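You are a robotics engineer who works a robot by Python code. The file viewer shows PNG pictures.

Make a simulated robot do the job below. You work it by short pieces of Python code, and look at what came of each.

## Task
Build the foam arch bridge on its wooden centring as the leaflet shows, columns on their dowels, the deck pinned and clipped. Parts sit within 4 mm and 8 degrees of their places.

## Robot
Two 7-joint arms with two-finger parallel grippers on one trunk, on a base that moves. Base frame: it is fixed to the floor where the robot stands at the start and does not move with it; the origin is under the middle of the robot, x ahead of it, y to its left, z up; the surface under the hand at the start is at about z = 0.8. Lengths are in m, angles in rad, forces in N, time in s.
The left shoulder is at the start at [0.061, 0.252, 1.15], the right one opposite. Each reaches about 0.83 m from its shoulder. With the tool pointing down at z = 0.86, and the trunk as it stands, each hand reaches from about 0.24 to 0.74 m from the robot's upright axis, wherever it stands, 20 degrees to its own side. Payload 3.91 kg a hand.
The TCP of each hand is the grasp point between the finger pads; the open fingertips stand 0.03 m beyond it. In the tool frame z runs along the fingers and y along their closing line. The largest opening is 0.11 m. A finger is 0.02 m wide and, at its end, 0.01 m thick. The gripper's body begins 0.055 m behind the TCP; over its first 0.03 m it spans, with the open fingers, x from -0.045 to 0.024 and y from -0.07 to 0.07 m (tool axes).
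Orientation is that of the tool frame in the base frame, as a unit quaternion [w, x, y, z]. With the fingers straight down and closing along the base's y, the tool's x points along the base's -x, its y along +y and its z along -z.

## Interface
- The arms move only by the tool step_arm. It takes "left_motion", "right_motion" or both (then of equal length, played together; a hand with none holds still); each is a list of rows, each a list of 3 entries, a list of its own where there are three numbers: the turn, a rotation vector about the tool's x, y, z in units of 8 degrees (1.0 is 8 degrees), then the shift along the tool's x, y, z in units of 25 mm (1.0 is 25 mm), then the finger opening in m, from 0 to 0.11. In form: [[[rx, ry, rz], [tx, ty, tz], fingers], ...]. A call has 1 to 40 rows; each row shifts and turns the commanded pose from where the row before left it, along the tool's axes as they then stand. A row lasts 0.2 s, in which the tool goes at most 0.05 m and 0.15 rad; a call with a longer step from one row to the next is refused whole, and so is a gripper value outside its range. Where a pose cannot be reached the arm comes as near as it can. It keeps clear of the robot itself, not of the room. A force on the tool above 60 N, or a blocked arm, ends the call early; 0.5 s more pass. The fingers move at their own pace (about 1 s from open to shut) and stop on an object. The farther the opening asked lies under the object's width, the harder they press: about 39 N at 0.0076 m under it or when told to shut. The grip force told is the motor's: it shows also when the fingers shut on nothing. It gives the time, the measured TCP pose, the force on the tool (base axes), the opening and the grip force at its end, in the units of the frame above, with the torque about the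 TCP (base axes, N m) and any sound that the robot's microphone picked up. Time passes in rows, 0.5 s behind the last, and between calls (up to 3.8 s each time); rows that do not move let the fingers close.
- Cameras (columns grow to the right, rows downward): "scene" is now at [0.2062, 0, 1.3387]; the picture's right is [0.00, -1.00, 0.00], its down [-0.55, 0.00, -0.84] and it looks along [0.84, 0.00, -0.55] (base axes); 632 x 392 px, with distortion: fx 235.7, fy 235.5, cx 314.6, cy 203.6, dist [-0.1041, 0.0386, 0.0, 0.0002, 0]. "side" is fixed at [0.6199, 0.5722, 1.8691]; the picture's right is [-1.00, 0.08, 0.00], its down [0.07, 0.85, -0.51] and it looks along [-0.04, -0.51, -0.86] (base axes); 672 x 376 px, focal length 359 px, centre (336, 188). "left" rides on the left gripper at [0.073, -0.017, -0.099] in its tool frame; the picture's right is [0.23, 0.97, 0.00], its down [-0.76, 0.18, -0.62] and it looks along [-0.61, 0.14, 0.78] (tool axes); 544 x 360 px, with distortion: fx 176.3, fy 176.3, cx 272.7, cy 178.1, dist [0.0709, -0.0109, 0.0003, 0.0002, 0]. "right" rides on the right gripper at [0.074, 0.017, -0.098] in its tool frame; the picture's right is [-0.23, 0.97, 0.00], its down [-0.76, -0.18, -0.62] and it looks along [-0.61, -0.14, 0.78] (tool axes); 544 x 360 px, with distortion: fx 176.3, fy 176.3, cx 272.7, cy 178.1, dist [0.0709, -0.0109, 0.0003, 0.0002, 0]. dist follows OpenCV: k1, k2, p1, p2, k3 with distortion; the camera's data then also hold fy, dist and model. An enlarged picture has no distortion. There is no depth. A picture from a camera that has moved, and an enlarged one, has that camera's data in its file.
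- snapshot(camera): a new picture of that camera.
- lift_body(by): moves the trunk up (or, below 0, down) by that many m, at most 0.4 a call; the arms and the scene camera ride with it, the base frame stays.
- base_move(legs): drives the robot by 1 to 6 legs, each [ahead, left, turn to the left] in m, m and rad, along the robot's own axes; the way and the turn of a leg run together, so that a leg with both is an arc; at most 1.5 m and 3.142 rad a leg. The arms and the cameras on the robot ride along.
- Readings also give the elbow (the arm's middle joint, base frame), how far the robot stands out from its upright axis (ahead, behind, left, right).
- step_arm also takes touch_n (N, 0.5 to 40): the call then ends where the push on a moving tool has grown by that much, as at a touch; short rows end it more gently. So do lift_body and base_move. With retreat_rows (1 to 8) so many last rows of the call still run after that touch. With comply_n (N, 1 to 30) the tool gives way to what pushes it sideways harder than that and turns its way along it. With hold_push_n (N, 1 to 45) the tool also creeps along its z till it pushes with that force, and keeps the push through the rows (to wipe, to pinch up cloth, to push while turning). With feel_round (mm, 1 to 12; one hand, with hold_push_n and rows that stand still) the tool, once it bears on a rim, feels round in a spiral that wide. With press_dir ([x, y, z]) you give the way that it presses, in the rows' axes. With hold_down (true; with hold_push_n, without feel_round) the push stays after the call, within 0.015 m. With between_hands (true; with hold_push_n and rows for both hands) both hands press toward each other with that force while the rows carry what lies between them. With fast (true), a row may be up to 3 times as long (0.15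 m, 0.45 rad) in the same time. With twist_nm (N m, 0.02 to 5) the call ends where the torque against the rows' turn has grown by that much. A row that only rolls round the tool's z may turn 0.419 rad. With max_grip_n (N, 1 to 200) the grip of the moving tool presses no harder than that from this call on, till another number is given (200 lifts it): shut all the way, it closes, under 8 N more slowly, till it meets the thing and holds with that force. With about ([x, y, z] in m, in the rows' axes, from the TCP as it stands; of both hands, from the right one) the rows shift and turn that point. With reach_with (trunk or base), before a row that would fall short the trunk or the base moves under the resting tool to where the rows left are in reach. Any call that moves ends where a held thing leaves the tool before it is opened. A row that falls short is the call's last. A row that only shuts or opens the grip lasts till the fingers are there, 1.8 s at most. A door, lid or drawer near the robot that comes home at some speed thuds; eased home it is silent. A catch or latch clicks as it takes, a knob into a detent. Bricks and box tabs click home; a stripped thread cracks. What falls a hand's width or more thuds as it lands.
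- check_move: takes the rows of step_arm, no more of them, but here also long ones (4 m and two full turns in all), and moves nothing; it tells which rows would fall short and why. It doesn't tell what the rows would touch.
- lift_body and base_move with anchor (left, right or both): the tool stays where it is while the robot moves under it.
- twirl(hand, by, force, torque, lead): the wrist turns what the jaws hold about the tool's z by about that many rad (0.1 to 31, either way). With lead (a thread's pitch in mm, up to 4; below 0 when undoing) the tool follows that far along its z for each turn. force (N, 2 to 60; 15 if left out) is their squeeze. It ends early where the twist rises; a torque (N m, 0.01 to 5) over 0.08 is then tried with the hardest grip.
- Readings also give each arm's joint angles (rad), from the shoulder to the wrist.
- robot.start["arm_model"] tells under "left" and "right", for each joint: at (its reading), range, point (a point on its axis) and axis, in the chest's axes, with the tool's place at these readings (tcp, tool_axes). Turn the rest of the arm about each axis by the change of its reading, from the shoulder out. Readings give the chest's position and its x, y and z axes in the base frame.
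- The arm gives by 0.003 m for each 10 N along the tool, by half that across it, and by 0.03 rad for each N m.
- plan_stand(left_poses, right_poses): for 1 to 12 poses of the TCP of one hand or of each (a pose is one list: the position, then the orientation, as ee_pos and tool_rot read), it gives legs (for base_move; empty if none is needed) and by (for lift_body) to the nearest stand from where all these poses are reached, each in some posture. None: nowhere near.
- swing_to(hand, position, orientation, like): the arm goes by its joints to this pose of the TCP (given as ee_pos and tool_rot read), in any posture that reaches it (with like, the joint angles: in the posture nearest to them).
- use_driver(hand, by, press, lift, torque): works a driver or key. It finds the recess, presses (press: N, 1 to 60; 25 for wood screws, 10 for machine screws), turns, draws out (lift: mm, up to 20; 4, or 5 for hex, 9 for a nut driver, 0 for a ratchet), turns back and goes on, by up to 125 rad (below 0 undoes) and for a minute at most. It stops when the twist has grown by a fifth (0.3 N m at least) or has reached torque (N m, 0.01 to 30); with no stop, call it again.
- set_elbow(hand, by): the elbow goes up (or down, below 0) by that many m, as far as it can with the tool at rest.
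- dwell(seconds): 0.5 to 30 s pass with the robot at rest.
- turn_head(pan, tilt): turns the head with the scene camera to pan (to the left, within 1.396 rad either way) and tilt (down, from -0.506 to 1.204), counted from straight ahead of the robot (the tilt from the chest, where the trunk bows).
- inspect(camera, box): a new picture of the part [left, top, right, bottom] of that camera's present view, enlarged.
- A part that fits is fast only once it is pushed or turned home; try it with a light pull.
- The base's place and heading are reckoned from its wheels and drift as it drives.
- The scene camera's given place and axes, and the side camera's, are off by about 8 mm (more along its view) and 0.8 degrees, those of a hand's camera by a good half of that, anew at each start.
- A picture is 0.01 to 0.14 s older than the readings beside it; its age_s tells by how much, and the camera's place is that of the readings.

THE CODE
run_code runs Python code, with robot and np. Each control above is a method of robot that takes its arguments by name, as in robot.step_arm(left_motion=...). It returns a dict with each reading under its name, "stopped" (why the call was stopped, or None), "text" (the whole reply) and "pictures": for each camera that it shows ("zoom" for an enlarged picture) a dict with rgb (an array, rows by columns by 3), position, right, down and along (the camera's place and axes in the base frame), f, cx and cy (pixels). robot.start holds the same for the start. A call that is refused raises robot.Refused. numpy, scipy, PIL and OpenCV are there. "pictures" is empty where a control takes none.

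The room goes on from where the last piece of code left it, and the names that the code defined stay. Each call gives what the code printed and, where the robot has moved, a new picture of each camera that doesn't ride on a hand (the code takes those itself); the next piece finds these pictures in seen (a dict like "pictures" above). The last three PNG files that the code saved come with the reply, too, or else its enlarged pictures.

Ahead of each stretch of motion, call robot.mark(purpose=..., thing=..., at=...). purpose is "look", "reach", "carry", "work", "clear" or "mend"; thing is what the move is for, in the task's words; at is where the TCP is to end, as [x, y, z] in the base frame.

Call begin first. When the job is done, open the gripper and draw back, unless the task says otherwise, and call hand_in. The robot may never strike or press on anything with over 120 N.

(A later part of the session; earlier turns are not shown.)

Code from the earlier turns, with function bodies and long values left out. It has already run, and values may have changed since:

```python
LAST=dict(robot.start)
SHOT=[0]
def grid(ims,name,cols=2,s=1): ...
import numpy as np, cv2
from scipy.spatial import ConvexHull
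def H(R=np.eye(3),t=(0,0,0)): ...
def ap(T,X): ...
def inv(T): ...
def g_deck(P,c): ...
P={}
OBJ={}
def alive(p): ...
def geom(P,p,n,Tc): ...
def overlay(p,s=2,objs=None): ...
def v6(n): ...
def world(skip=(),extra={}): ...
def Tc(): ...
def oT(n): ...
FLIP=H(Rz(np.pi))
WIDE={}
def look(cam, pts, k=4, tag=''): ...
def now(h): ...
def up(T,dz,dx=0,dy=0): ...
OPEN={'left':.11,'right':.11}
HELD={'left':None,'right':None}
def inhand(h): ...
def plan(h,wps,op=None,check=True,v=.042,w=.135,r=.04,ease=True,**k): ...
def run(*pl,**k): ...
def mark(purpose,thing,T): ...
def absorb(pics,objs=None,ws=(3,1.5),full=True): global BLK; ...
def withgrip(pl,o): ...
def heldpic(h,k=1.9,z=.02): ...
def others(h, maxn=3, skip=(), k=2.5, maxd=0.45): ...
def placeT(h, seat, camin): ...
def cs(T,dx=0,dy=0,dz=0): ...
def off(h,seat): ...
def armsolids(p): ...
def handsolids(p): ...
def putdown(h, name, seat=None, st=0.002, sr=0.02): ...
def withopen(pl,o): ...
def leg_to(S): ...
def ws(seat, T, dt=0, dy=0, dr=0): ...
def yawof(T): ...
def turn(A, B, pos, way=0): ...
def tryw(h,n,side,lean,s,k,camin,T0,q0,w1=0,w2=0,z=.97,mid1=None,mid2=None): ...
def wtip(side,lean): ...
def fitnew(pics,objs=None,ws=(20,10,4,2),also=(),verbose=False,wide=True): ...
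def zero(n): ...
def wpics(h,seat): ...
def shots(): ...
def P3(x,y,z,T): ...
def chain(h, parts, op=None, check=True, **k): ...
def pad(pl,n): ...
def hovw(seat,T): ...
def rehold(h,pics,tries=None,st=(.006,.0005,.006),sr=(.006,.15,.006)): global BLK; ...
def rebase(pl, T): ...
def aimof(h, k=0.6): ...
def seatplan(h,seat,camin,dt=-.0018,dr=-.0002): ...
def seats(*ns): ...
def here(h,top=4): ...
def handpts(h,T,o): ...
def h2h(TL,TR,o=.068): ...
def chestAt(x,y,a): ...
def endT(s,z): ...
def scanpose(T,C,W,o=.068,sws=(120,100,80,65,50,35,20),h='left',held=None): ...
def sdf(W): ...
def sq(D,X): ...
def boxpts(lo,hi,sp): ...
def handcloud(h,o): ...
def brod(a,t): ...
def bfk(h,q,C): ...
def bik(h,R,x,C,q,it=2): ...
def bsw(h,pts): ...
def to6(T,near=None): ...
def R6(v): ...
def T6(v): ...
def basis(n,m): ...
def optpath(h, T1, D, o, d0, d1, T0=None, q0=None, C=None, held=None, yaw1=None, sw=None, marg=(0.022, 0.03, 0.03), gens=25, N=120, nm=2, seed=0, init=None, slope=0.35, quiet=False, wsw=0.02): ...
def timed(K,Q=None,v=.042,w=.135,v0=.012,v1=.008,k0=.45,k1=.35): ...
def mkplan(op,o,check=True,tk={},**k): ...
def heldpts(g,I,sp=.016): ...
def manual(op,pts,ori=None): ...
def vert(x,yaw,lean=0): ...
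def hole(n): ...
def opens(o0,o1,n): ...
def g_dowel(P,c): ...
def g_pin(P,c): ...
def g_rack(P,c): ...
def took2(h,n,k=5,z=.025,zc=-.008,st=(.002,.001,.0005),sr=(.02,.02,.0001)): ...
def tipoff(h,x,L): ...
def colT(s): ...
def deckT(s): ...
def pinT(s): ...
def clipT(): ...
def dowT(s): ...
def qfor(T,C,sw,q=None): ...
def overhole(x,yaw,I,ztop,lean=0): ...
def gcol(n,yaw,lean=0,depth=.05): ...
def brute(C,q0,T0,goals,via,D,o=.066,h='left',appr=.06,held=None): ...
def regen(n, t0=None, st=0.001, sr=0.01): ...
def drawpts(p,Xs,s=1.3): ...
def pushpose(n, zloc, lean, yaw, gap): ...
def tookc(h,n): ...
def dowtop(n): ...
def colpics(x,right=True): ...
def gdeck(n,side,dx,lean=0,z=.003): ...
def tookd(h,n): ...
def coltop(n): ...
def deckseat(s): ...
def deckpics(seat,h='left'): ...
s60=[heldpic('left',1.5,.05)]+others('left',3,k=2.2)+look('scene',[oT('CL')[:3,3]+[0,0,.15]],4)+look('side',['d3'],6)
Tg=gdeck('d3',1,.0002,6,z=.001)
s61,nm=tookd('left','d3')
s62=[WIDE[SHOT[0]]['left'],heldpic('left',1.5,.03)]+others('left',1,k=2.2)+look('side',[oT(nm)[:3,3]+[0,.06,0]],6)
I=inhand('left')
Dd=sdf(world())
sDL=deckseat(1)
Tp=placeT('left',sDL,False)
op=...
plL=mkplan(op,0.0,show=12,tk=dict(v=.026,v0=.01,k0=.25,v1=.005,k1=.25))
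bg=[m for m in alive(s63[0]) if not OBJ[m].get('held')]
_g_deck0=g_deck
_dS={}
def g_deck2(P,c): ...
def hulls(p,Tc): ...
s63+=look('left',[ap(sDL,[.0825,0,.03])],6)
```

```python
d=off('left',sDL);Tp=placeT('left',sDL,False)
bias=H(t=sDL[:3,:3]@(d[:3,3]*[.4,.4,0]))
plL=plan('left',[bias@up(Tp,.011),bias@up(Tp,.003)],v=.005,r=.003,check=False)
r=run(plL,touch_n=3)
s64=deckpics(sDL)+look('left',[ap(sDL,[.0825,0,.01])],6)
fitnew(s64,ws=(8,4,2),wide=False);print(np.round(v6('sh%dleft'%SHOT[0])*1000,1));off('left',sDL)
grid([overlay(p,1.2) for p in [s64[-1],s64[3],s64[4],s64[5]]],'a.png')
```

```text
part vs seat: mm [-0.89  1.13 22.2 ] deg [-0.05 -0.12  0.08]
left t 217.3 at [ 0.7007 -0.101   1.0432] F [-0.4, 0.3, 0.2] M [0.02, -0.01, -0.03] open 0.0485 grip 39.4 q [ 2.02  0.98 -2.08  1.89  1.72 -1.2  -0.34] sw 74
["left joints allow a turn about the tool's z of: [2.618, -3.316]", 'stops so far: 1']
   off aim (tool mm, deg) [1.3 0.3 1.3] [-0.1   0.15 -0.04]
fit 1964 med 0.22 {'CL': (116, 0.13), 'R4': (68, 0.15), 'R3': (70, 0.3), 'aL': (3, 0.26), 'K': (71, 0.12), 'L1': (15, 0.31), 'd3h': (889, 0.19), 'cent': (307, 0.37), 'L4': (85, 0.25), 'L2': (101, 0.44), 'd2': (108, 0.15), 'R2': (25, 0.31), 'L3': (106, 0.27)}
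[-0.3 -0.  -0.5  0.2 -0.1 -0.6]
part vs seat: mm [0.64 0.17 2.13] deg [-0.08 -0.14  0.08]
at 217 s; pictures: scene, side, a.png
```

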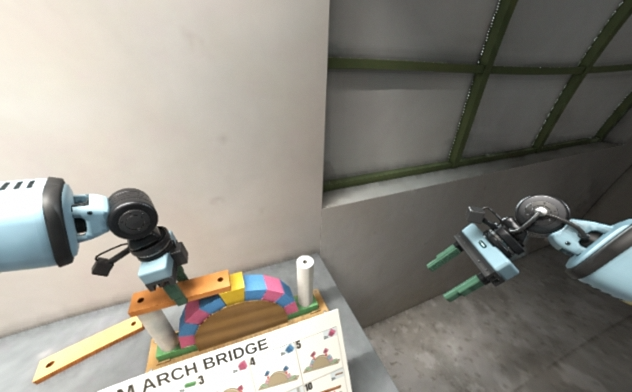

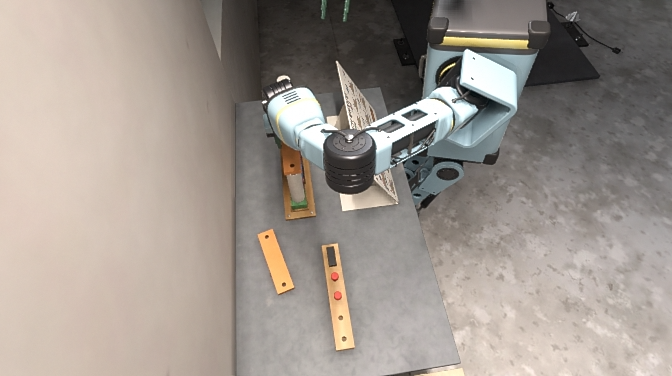

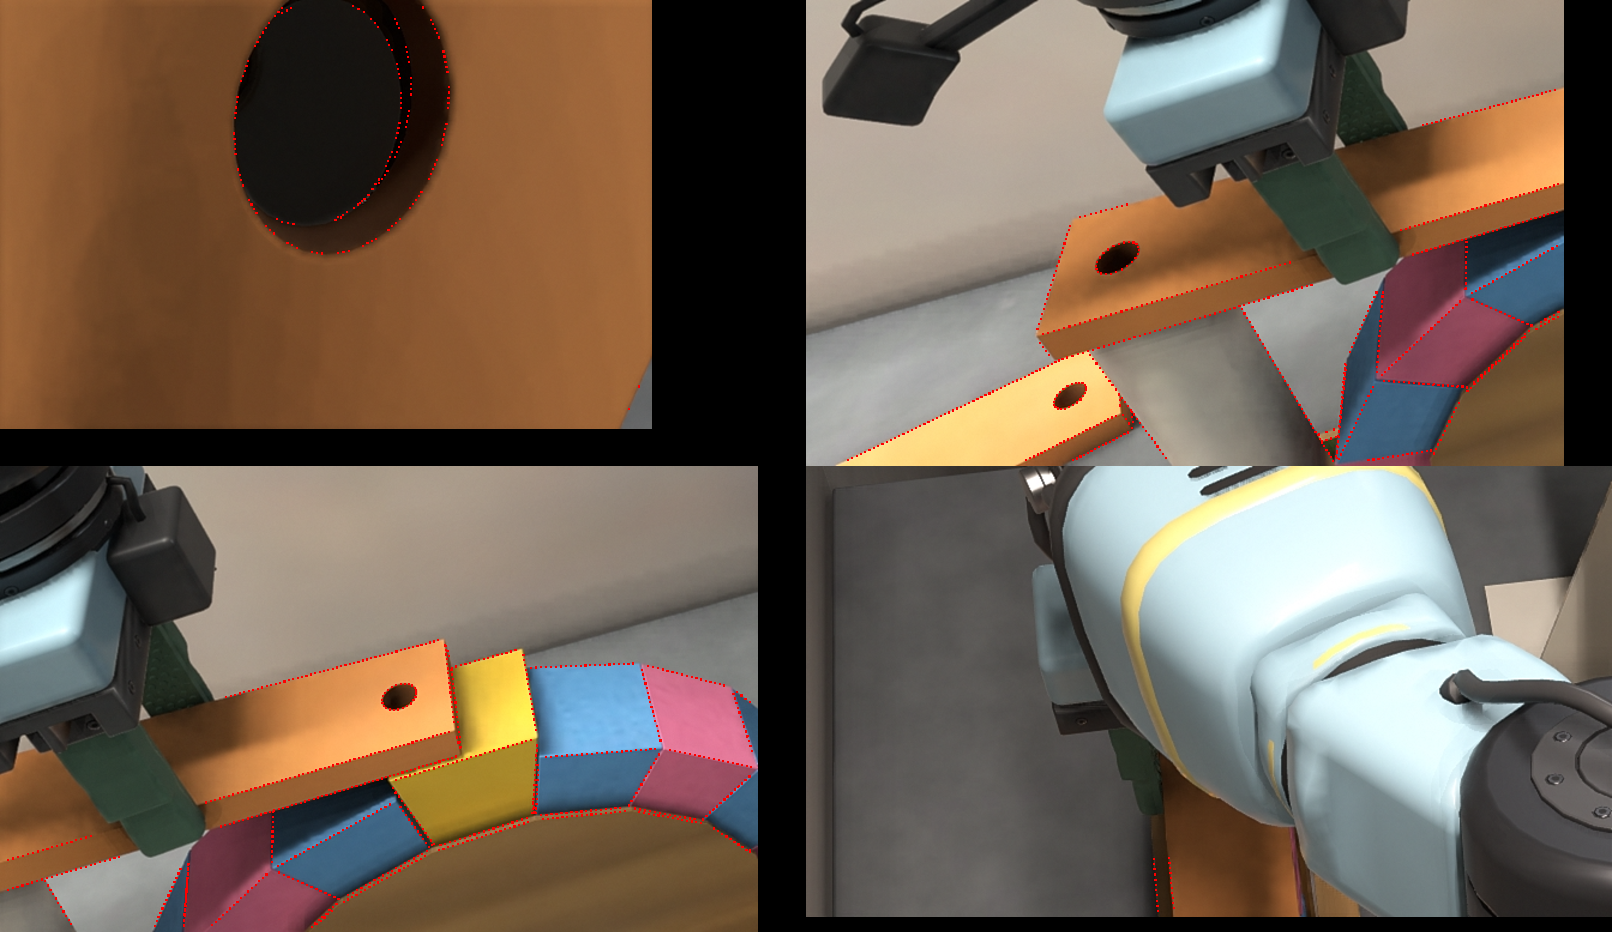

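```python
T0=now('left');B=H(t=sDL[:3,:3]@[-.0002,0,-.0032])@T0
plL=plan('left',[B],v=.0011,ease=False,check=False)
r=run(plL,touch_n=4)
s65=deckpics(sDL)+look('left',[ap(sDL,[.0825,0,.01])],6)
fitnew(s65,ws=(6,3,2),wide=False);print(np.round(v6('sh%dleft'%SHOT[0])*1000,1));off('left',sDL)
grid([overlay(p,1.2) for p in [s65[-1],s65[3],s65[4],s65[5]]],'a.png')
TDL=OBJ[nm]['T'](P,WIDE[SHOT[0]]['left']);EXD={'PL':(g_deck,TDL)};D=sdf(world((),EXD));T0=now('left')
print(np.round(oT('d2')[:3,3],4),yawof(oT('d2')))
Tg=gdeck('d2',1,0,0,z=.001);Tpre=up(Tg,.028)
op=optpath('left',Tpre,D,.068,[0,0.003,.03],[0,0,.02],gens=30,marg=(.035,.035,.04),slope=.35,nm=2);print(np.round(op['K'],3))
plL=mkplan(op,.068,held=None,extra=EXD,show=12,tk=dict(v=.038,v0=.009,k0=.35))
I=inv(Tg)@oT('d2');Dd=sdf(world(('d2',),EXD));Tp=deckseat(-1)@FLIP@inv(I);print(yawof(Tp))
op2=optpath('left',up(Tp,.025),Dd,.05,[0,0,.035],[0,0,.018],T0=Tg,q0=op['q'],held=heldpts(g_deck,I),gens=25,marg=(.04,.035,.04),nm=2,slope=.3);print(np.round(op2['K'],3))
```

```text
left t 218.6 at [ 0.7018 -0.1017  1.0422] F [-0.3, 0.3, 1.0] M [-0.07, 0.05, -0.04] open 0.0485 grip 39.4 q [ 2.01  0.98 -2.08  1.88  1.71 -1.2  -0.34] sw 74
STOPPED: stopped in row 3 (left hand): the force on the tool changed by as much as was asked; the commanded pose now lies on the row's line, as far along as the tool got
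["left joints allow a turn about the tool's z of: [2.618, -3.316]", 'stops so far: 1', "stopped in row 3 (left hand): the force on the tool changed by as much as was asked; the commanded pose now lies on the row's line, as far along as the tool got"]
   off aim (tool mm, deg) [-0.5  1.1 -1.6] [-0.02 -0.13  0.02]
fit 1952 med 0.21 {'CL': (119, 0.13), 'R4': (68, 0.15), 'R3': (70, 0.27), 'aL': (3, 0.28), 'K': (70, 0.18), 'L1': (15, 0.26), 'd3h': (884, 0.15), 'cent': (303, 0.32), 'L4': (85, 0.26), 'L2': (99, 0.46), 'd2': (105, 0.12), 'R2': (25, 0.38), 'L3': (106, 0.28)}
[ 0.1 -0.5 -0.4  0.7  0.5 -0. ]
part vs seat: mm [ 0.23 -0.42  1.02] deg [-0.07 -0.04  0.06]
[0.7776 0.1777 0.802 ] 108.03027733920754
cost 14.4 {'pen': 0.0, 'rows': 11.21, 'len': 0.45, 'turn': 0.28, 'sw': 55.19, 'mg': 0.34, 'arm': 65.54, 'armend': 65.54, 'body': 58.04} q [ 1.64  1.15 -2.22  1.2   1.84 -0.91 -0.94]
[[ 0.701 -0.102  1.043  1.628  0.104  0.003]
 [ 0.701 -0.1    1.062  1.628  0.104  0.003]
 [ 0.701 -0.098  1.083  1.628  0.104  0.003]
 [ 0.724  0.035  1.105  1.694  0.069  0.029]
 [ 0.751  0.107  0.996  1.797  0.033  0.007]
 [ 0.778  0.178  0.888  1.885  0.     0.   ]
 [ 0.778  0.178  0.874  1.885  0.     0.   ]
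 [ 0.778  0.178  0.861  1.885  0.     0.   ]]
left 16 rows; ik err 0.0000, limit margin 0.34 (J3 row 13), max dq 0.10, swivel [74, 76, 79, 81, 76, 68, 60, 56] 55 q [ 1.64  1.15 -2.23  1.2   1.84 -0.91 -0.94]
    tip/PL 9@0, tip/d2 16@15, tip/table 29@15, tip/L4 44@0, tip/L3 45@0, tip/CL 48@7, body/wall 58@13, tip/K 64@0, fin/PL 65@8, wrist/wall 66@13, fore2/wall 69@13, back/PL 70@9
    every row is in reach
93.19310144878973
cost 20.3 {'pen': 0.02, 'rows': 15.99, 'len': 0.64, 'turn': 0.26, 'sw': 64.85, 'mg': 0.34, 'arm': 42.97, 'armend': 155.03, 'body': 36.0} q [ 1.96  0.32 -2.02  1.41  1.9  -1.27 -0.2 ]
[[ 0.778  0.178  0.833  1.885  0.     0.   ]
 [ 0.778  0.178  0.856  1.885  0.     0.   ]
 [ 0.778  0.178  0.88   1.885  0.     0.   ]
 [ 0.816  0.007  1.024  1.781 -0.009 -0.001]
 [ 0.796 -0.166  1.108  1.703 -0.005 -0.004]
 [ 0.712 -0.308  1.088  1.627  0.     0.   ]
 [ 0.712 -0.308  1.076  1.627  0.     0.   ]
 [ 0.712 -0.308  1.064  1.627  0.     0.   ]]
at 219 s; pictures: scene, side, a.png
```

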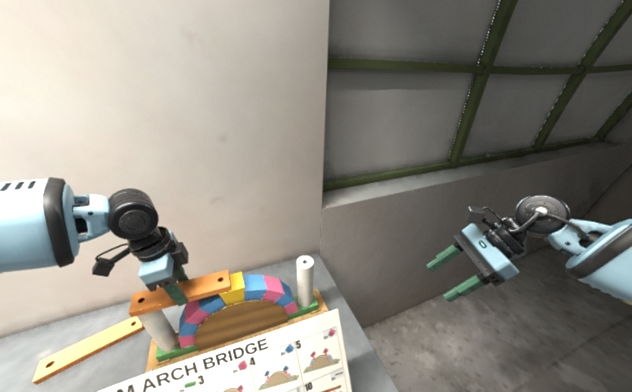

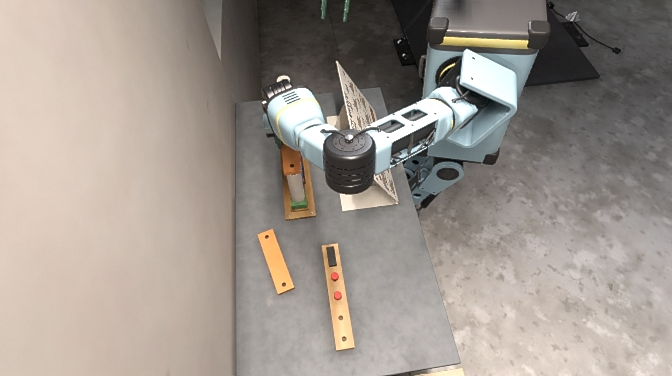

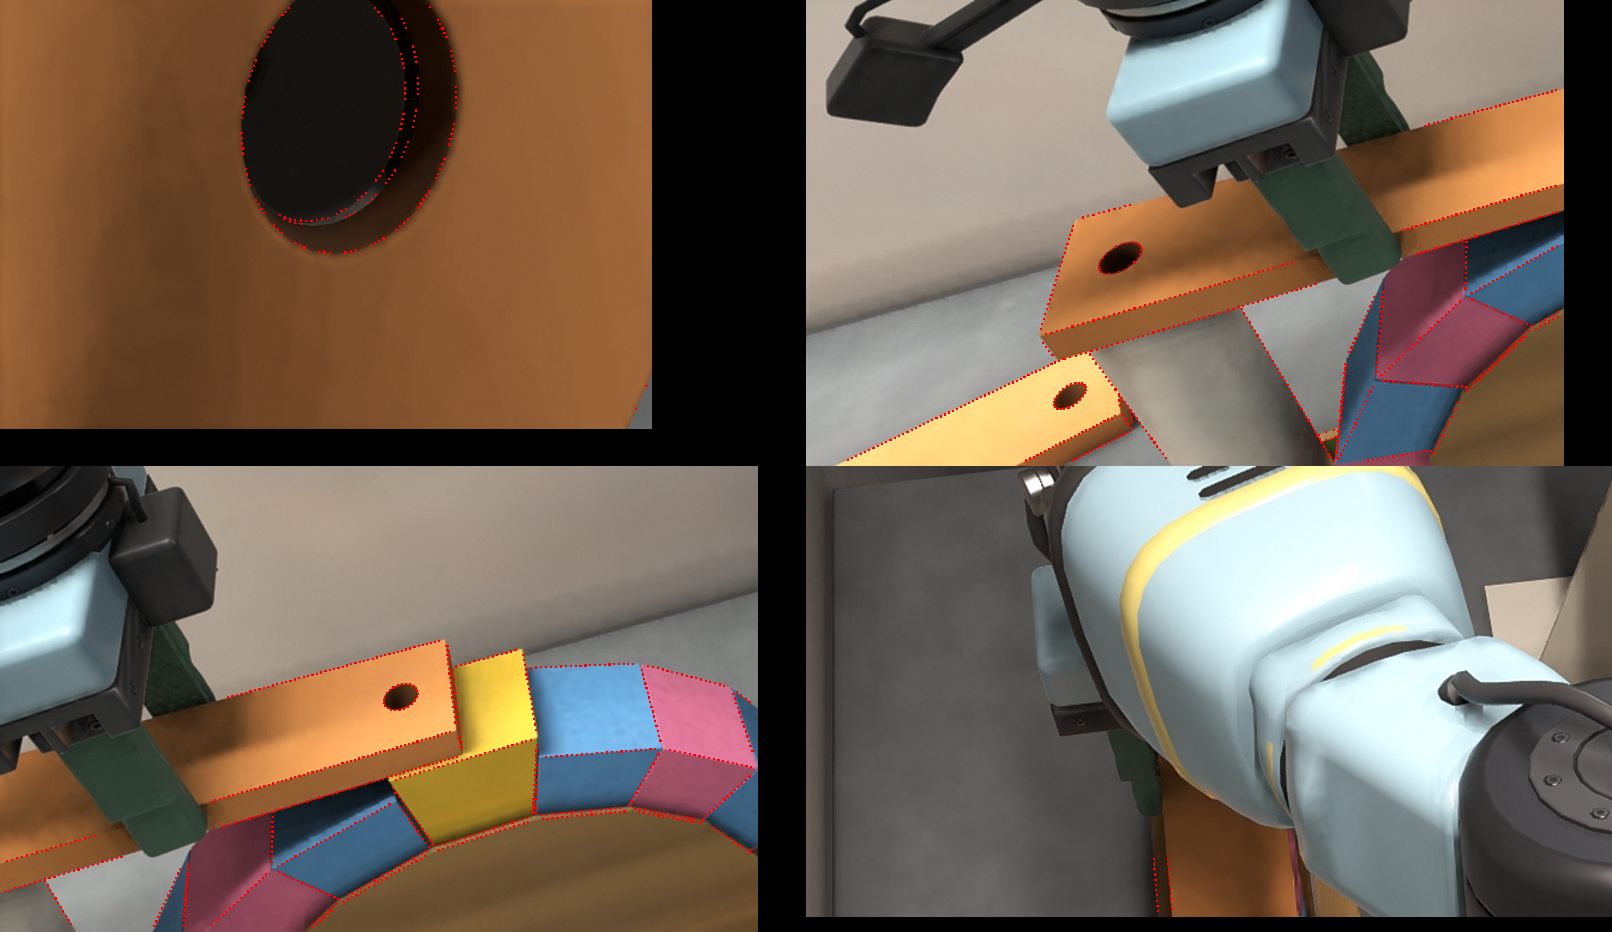

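```python
absorb(s63+s64+s65,ws=(1.5,));off('left',sDL)
putdown('left','PL',sDL,st=.001,sr=.006)
mark('clear','first orange deck plank',up(T0,.04))
r=robot.step_arm(left_motion=[[[0,0,0],[0,0,0],.068]]);OPEN.update(left=.068)
mark('reach','second orange deck plank',Tg)
r=run(plL)
s66=[heldpic('left',1.5,.05)]+look('left',[ap(oT('d2'),[.08,0,.015])],3)+others('left',2,k=2.2,skip=('d2',))
fitnew(s66,ws=(10,5,2));print(np.round(v6('sh%dleft'%SHOT[0])*1000,1));print(np.round((now('left')[:3,3]-Tpre[:3,3])*1000,1))
s66b=look('scene',[ap(sDL,[.06,0,.0]),ap(sDL,[-.08,0,.0])],5)+look('side',[ap(sDL,[0,0,.0])],6)
fitnew(s66b,ws=(6,3,2),also=('PL',));seats('PL')
grid([overlay(p,1.2) for p in s66[:3]+s66b],'a.png')
```

```text
n 186225 par 1266 med 0.167 <1px 0.964
part vs seat: mm [ 0.29 -0.65  0.79] deg [-0.14 -0.05  0.05]
left t 222.7 at [0.7791 0.1799 0.8608] F [0.3, 0.4, -0.2] M [0.01, -0.02, 0.0] open 0.0678 grip 0.1 q [ 1.57  1.15 -2.12  1.18  1.81 -0.95 -0.96] sw 58
["left joints allow a turn about the tool's z of: [1.92, -4.014]", 'stops so far: 1']
   off aim (tool mm, deg) [1.6 2.1 0.3] [ 0.21 -0.08  0.33]
fit 428 med 0.13 {'rack': (34, 0.16), 'clip': (30, 0.47), 'd2': (355, 0.12), 'cent': (9, 0.55)}
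[ 0.5 -0.4  0.6  2.2  0.6 -0.6]
[ 1.   2.6 -0.9]
fit 2532 med 0.17 {'CL': (95, 0.07), 'R4': (85, 0.18), 'PL': (903, 0.1), 'aL': (3, 0.17), 'R3': (80, 0.35), 'K': (108, 0.15), 'aR': (5, 0.95), 'R1': (6, 0.47), 'L1': (22, 0.43), 'cent': (614, 0.32), 'L4': (125, 0.18), 'L2': (157, 0.31), 'd2': (134, 0.09), 'R2': (30, 0.36), 'L3': (165, 0.2)}
PL [ 0.3 -0.9  0.6] [-0.3 -0.   0. ] |
at 223 s; pictures: scene, side, a.png
```

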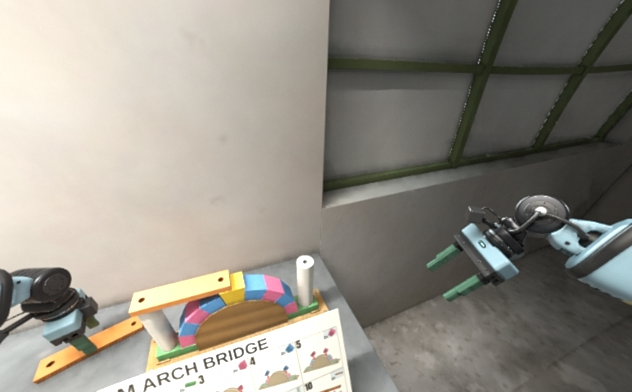

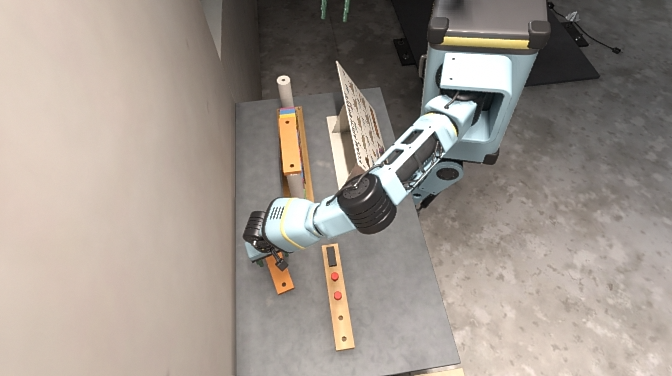

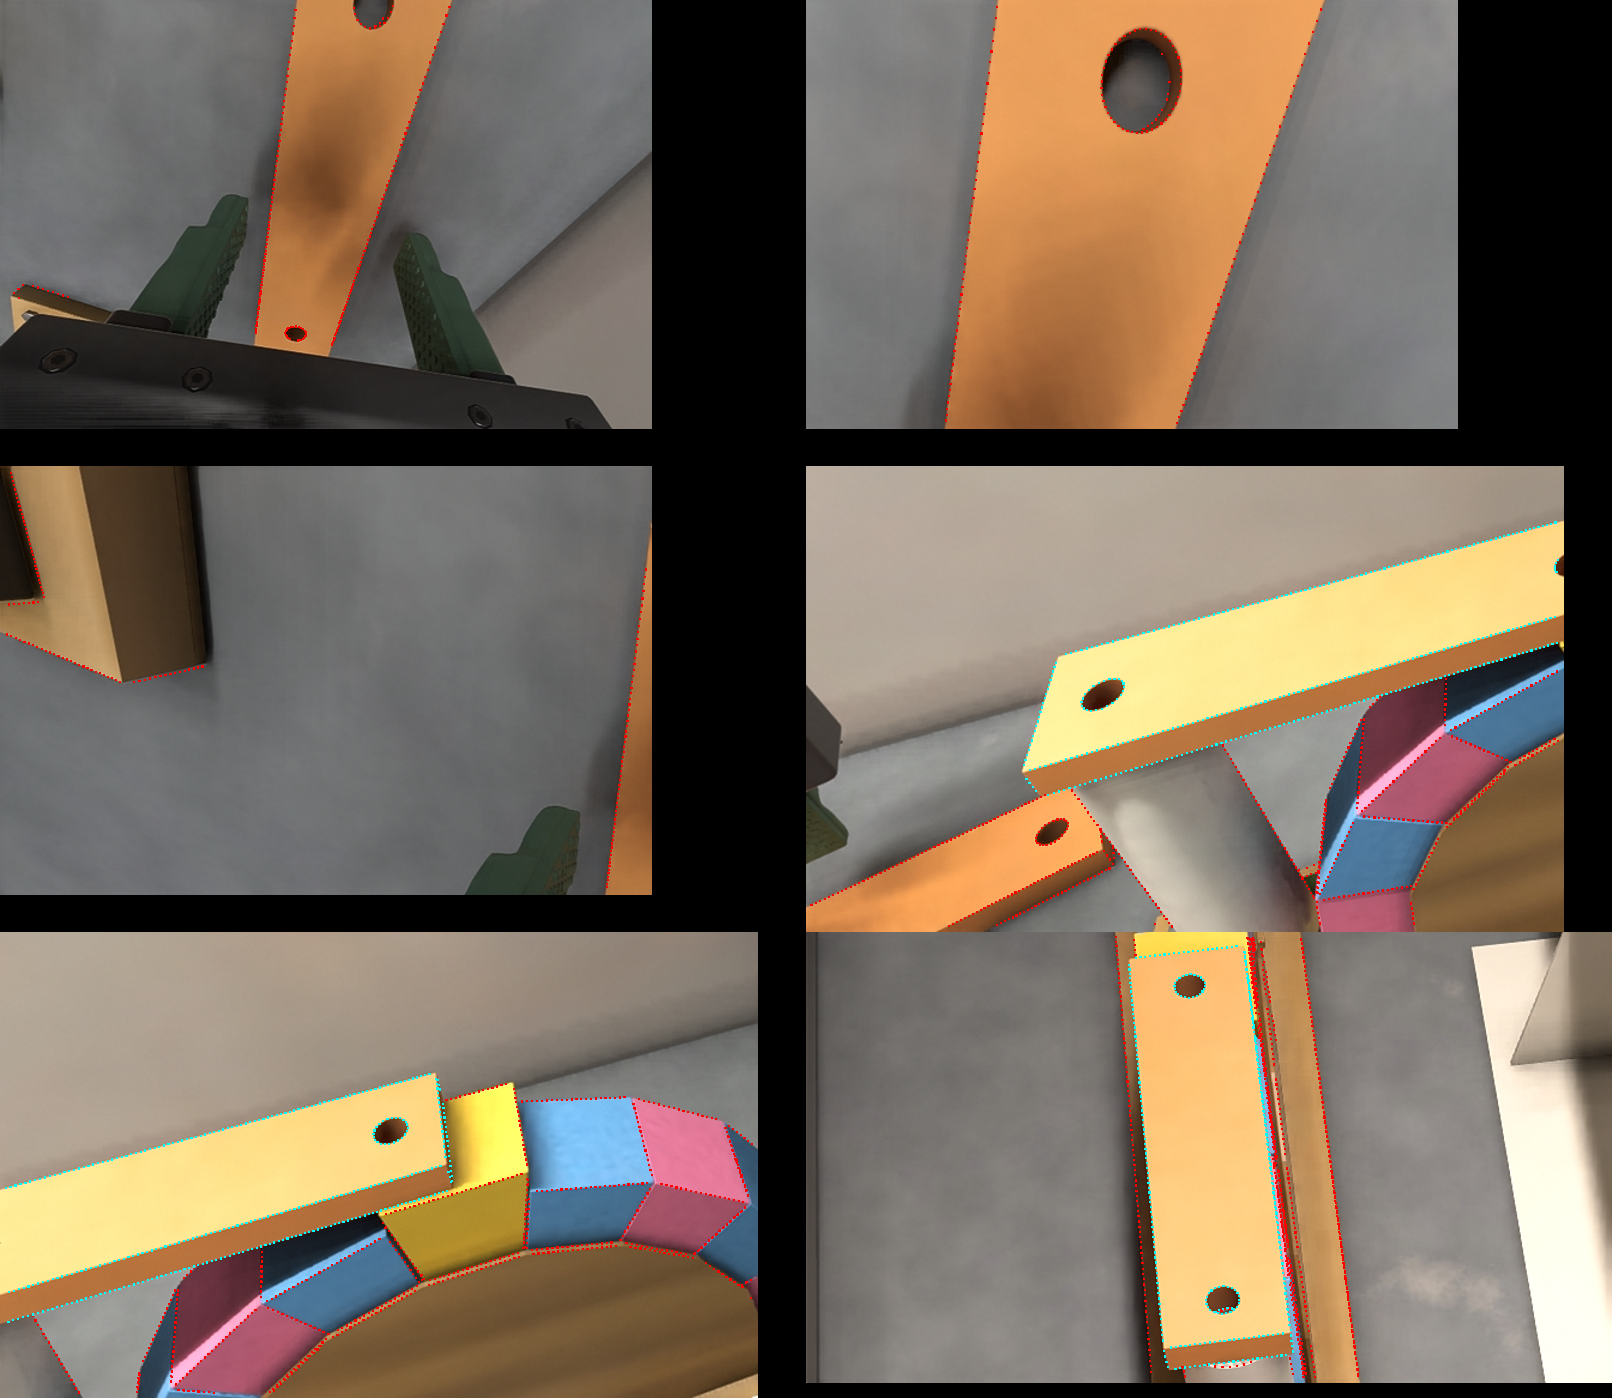

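```python
absorb(s66+s66b,ws=(1.5,))
Tg=gdeck('d2',1,0.0006,0,z=.0008)
plL=plan('left',[up(Tg,.012),Tg],v=.007,r=.004,op=.066,held=None,show=4)
r=run(withgrip(plL,0.0))
s67,nm=tookd('left','d2')
I=inhand('left');print('fingertip middle in plank',np.round(ap(inv(I),[0,0,.03])*1000,1))
Dd=sdf(world());sDR=deckseat(-1);Tp=placeT('left',sDR,True);print(yawof(Tp))
op=optpath('left',cs(up(Tp,.024),-.008),Dd,.05,[0,0,.035],[0,0,.016],held=heldpts(g_deck,I),gens=30,marg=(.04,.035,.04),nm=2,slope=.3);print(np.round(op['K'],3))
plL=mkplan(op,0.0,show=12,tk=dict(v=.032,v0=.008,k0=.25,v1=.005,k1=.25))
```

```text
n 189168 par 1284 med 0.167 <1px 0.964
left 6 rows; ik err 0.0000, limit margin 0.44 (J3 row 2), max dq 0.02, swivel [57, 56, 56, 55, 55, 54] 54 q [ 1.49  1.11 -2.12  1.13  1.84 -0.88 -0.97]
    tip/table 1@5, tip/d2 8@1, body/wall 57@0, wrist/wall 64@0
    every row is in reach
left t 225.1 at [0.7763 0.1768 0.8347] F [0.4, 0.0, -0.4] M [0.02, 0.01, 0.0] open 0.0486 grip 38.7 q [ 1.49  1.12 -2.11  1.14  1.82 -0.89 -0.95] sw 56
["left joints allow a turn about the tool's z of: [1.92, -4.014]", 'stops so far: 1']
   off aim (tool mm, deg) [-1.  -1.5 -1.9] [-0.27  0.15 -0.17]
fit 18 med 0.06 {'rack': (18, 0.06)}
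n 283 par 6 med 0.152 <1px 0.947
n 298 par 6 med 0.112 <1px 0.973
n 297 par 6 med 0.096 <1px 0.98
n 297 par 6 med 0.089 <1px 0.983
moved by grip [-0.4  1.1  0.5 -0.2 -2.7  0.9] shot [-0.7  0.3 -0.  -0.  -0.1 -0.2]
[[ 1.      0.0021 -0.0002  0.0006]
 [ 0.0021 -1.      0.0045 -0.    ]
 [-0.0002 -0.0045 -1.      0.0322]
 [ 0.      0.      0.      1.    ]]
fingertip middle in plank [-0.6 -0.   2.2]
93.28324200197406
cost 20.4 {'pen': 0.0, 'rows': 16.13, 'len': 0.65, 'turn': 0.26, 'sw': 70.43, 'mg': 0.45, 'arm': 43.13, 'armend': 156.02, 'body': 36.32} q [ 1.9   0.32 -1.92  1.38  1.82 -1.34 -0.18]
[[ 0.777  0.176  0.835  1.888 -0.003 -0.005]
 [ 0.777  0.176  0.858  1.888 -0.003 -0.005]
 [ 0.777  0.176  0.881  1.888 -0.003 -0.005]
 [ 0.817  0.011  1.029  1.798 -0.003 -0.003]
 [ 0.794 -0.169  1.11   1.711 -0.016 -0.004]
 [ 0.713 -0.317  1.086  1.628  0.    -0.005]
 [ 0.713 -0.317  1.075  1.628  0.    -0.005]
 [ 0.713 -0.317  1.065  1.628  0.    -0.005]]
left 27 rows; ik err 0.0000, limit margin 0.45 (J3 row 2), max dq 0.06, swivel [56, 64, 71, 73, 72, 71, 70] 70 q [ 1.9   0.32 -1.92  1.38  1.82 -1.34 -0.18]
    held/table 5@0, tip/table 7@0, held/PL 9@26, held/K 24@26, held/CR 24@26, body/wall 36@10, held/R4 36@26, held/L4 37@26, body/PL 38@8, held/CL 42@14, wrist/wall 43@10, tip/PL 43@13
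    every row is in reach
at 225 s; pictures: scene, side, a.png
```

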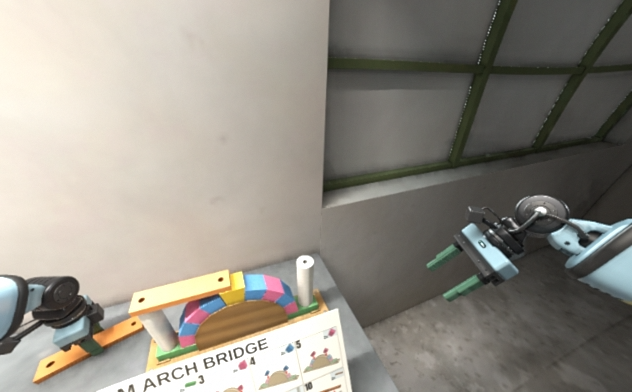

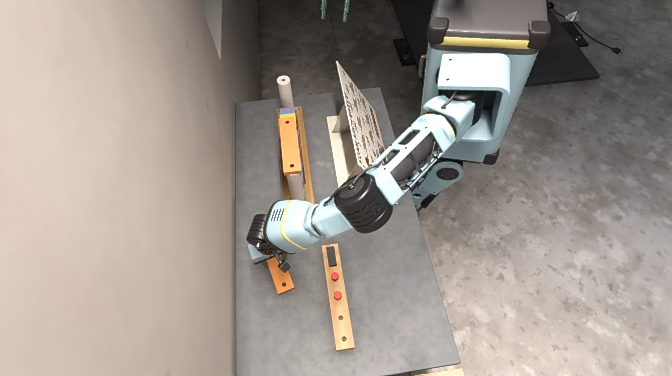

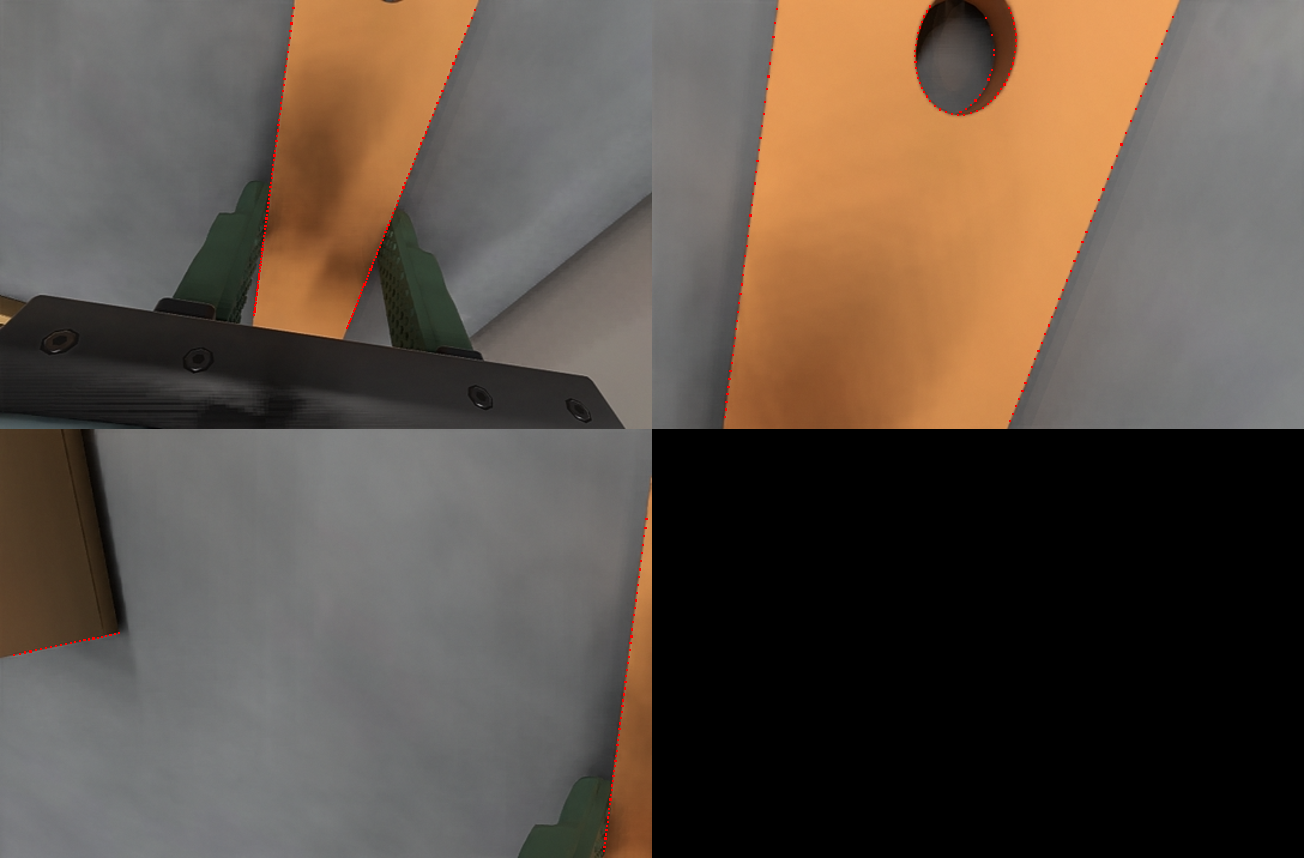

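```python
absorb(s67,ws=(1.5,))
hp=heldpts(g_deck,I,.008);print([int(1000*sq(Dd,ap(T,hp)).min()) for T in plL['Ts']])
mark('carry','second orange deck plank',Tp)
r=run(plL)
def deckpics2(seat,h='left'):
    return [heldpic(h,1.5,.03)]+look(h,[ap(seat,[-.075,0,.02])],3)+look('scene',[ap(seat,[.06,0,.0]),ap(seat,[-.08,0,.01])],6)+look('side',[ap(seat,[-.04,0,.02]),ap(seat,[.07,0,.0])],6)
s68=deckpics2(sDR);bg=[m for m in alive(s68[0]) if not OBJ[m].get('held')]
fitnew(s68,ws=(10,5,2),wide=False);print(np.round(v6('sh%dleft'%SHOT[0])*1000,1));off('left',sDR)
grid([overlay(p,1.2) for p in s68],'a.png')
```

```text
n 189483 par 1296 med 0.167 <1px 0.964
[9, 20, 35, 51, 68, 66, 63, 60, 58, 57, 58, 54, 49, 44, 43, 44, 44, 43, 41, 37, 33, 30, 27, 24, 19, 13, 9]
left t 231.1 at [ 0.7142 -0.318   1.0634] F [-0.6, 0.0, -1.1] M [-0.02, 0.04, 0.02] open 0.0486 grip 38.7 q [ 1.92  0.3  -1.96  1.36  1.86 -1.31 -0.19] sw 68
["left joints allow a turn about the tool's z of: [2.793, -3.491]", 'stops so far: 1']
   off aim (tool mm, deg) [-1.1  1.4  1.3] [ 0.   -0.38  0.01]
fit 2465 med 0.25 {'R4': (154, 0.4), 'R3': (201, 0.44), 'PL': (333, 0.19), 'K': (151, 0.53), 'R1': (62, 0.19), 'd2h': (861, 0.24), 'CR': (103, 0.12), 'cent': (390, 0.2), 'aR': (32, 0.36), 'L4': (52, 0.27), 'R2': (111, 0.41), 'L3': (15, 0.11)}
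[ 0.3 -0.4  0.1  1.8 -0.6 -0.7]
part vs seat: mm [ 9.04  0.92 22.59] deg [-0.11 -0.42  0.03]
at 231 s; pictures: scene, side, a.png
```

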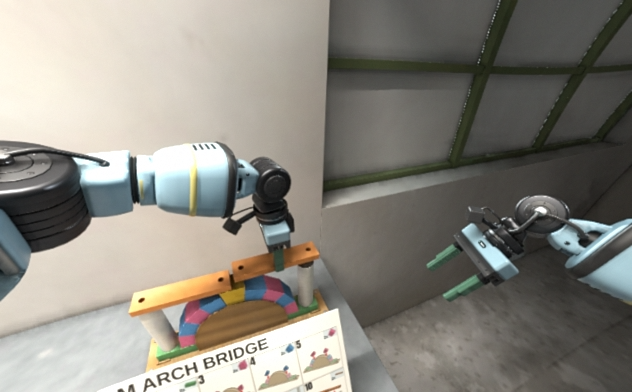

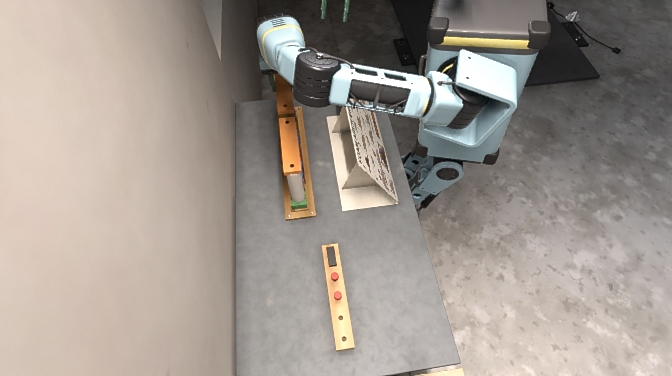

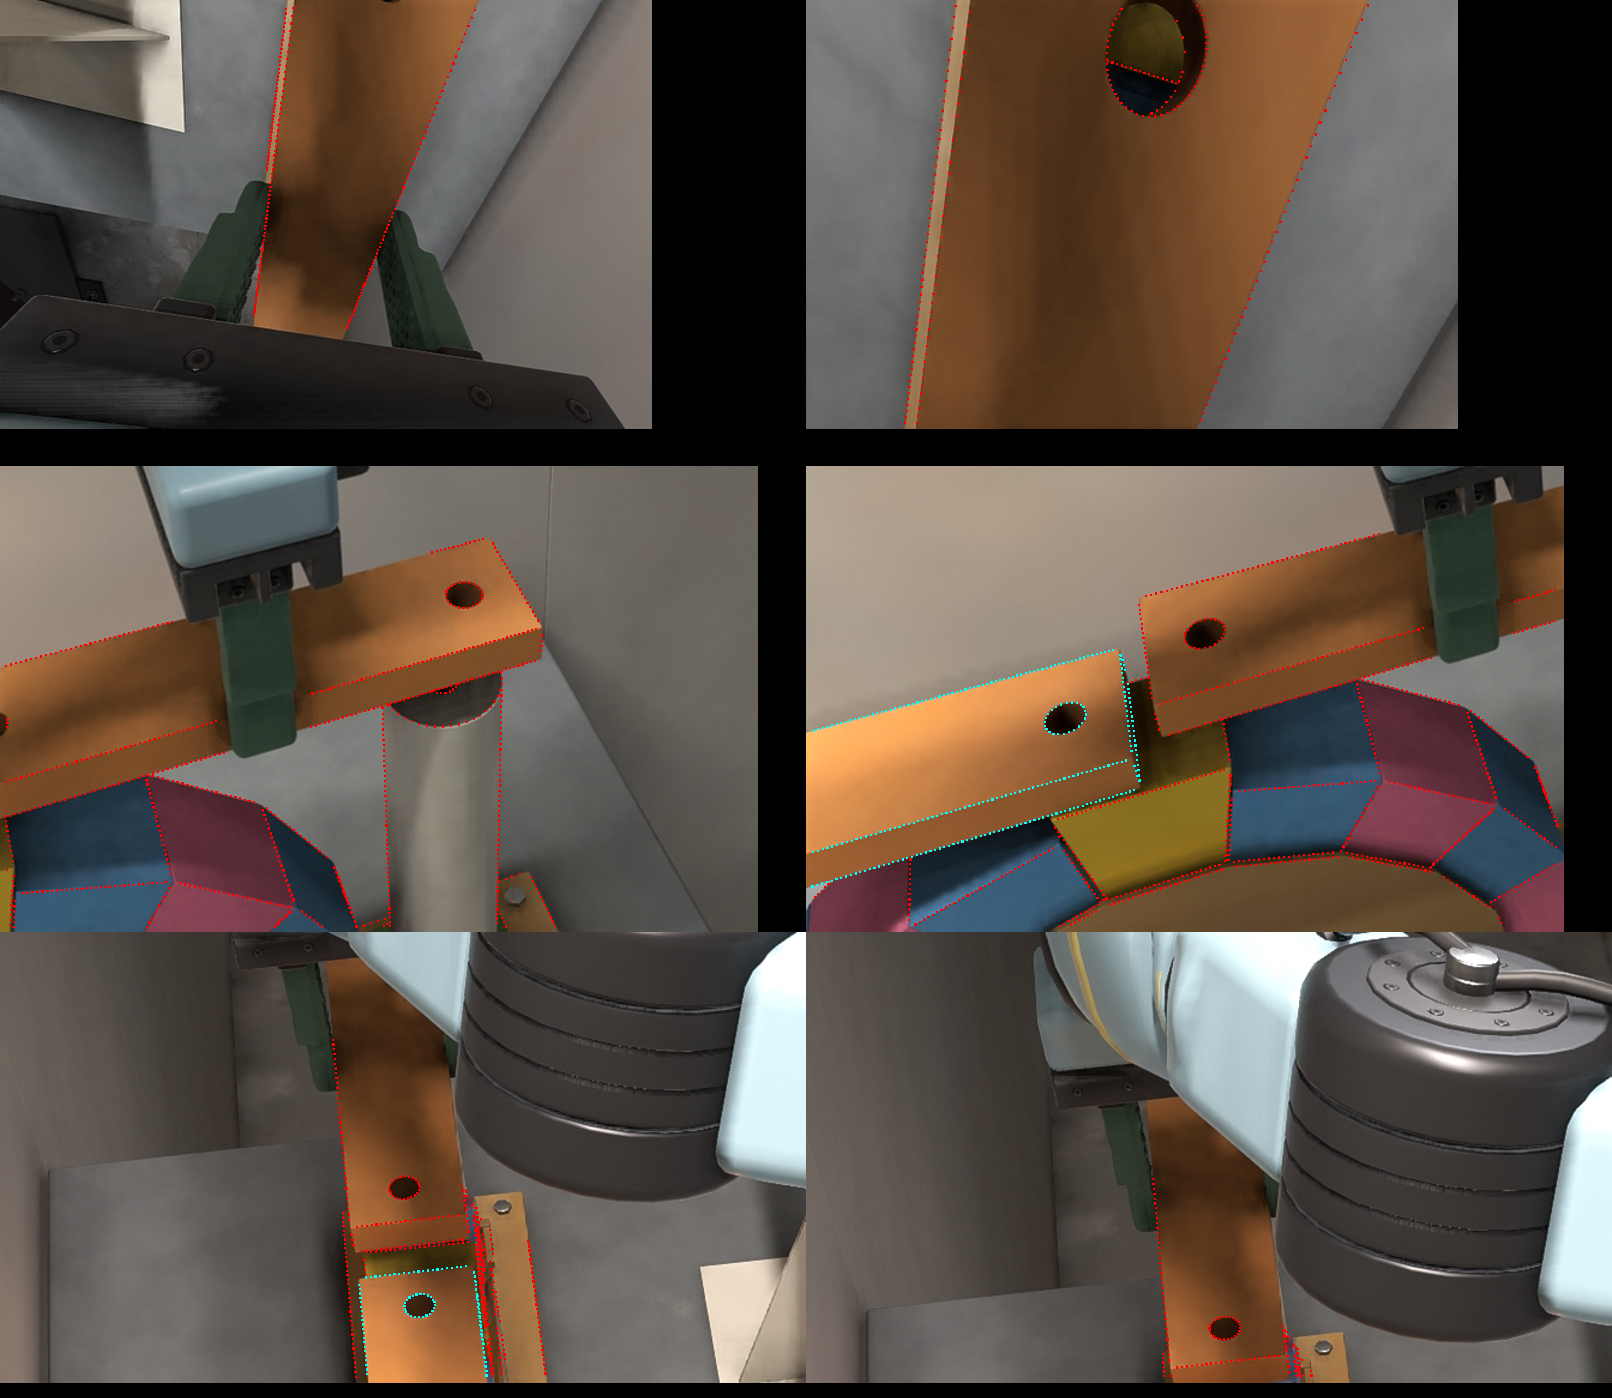

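```python
absorb(s68,ws=(2,1.5));sDR=deckseat(-1);d=off('left',sDR);Tp=placeT('left',sDR,True)
def ds_(T,dx,dy,dz,S=None): return H(t=(sDR if S is None else S)[:3,:3]@[dx,dy,dz])@T
plL=plan('left',[ds_(Tp,.0045,.0005,.014),ds_(Tp,.0028,.0005,.0042)],v=.0045,r=.003,check=False)
r=run(plL,touch_n=3)
s69=deckpics2(sDR)
fitnew(s69,ws=(8,4,2),wide=False);print(np.round(v6('sh%dleft'%SHOT[0])*1000,1));off('left',sDR)
def holes(h=None):
    TR=OBJ[HELD[h]]['T'](P,WIDE[SHOT[0]][h]) if h else oT('PR');o={}
    for k,T in(('L',oT('PL')),('R',TR)):
        a=sorted([ap(inv(Tc())@T,[x,0,P['dh']]) for x in(P['dx1'],P['dx2'])],key=lambda v:abs(v[0]));o['in'+k]=a[0];o['out'+k]=a[1]
    for k in'LR': o['col'+k]=ap(inv(Tc()),coltop('C'+k))
    print({k:np.round(v*1000,1).tolist() for k,v in o.items()});return o
holes('left')
grid([overlay(p,1.2) for p in s69[1:5]],'a.png')
```

```text
n 191947 par 1308 med 0.168 <1px 0.964
n 191946 par 1308 med 0.168 <1px 0.965
part vs seat: mm [ 9.11  0.97 22.63] deg [ 0.11 -0.48  0.03]
left t 232.5 at [ 0.7128 -0.3111  1.0477] F [1.1, -0.1, 0.1] M [0.0, -0.02, 0.01] open 0.0486 grip 39.2 q [ 1.9   0.32 -1.97  1.39  1.83 -1.29 -0.18] sw 68
["left joints allow a turn about the tool's z of: [2.793, -3.316]", 'stops so far: 1']
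   off aim (tool mm, deg) [ 0.7 -0.2 -2.8] [-0.37  0.08 -0.02]
fit 2223 med 0.21 {'R4': (128, 0.76), 'R3': (133, 0.22), 'PL': (334, 0.19), 'K': (111, 0.63), 'R1': (63, 0.18), 'd2h': (803, 0.17), 'CR': (74, 0.08), 'cent': (388, 0.21), 'aR': (12, 0.25), 'L4': (52, 0.38), 'R2': (110, 0.27), 'L3': (15, 0.07)}
[-0.   0.3  0.7  0.6 -0.4 -0.3]
part vs seat: mm [2.11 0.76 6.34] deg [0.34 0.06 0.04]
{'inL': [19.8, -1.2, 222.5], 'outL': [184.9, -0.6, 222.5], 'inR': [-22.3, -1.2, 228.2], 'outR': [-187.5, -1.8, 228.1], 'colL': [184.5, 0.1, 206.8], 'colR': [-185.3, -1.1, 206.7]}
at 233 s; pictures: scene, side, a.png
```

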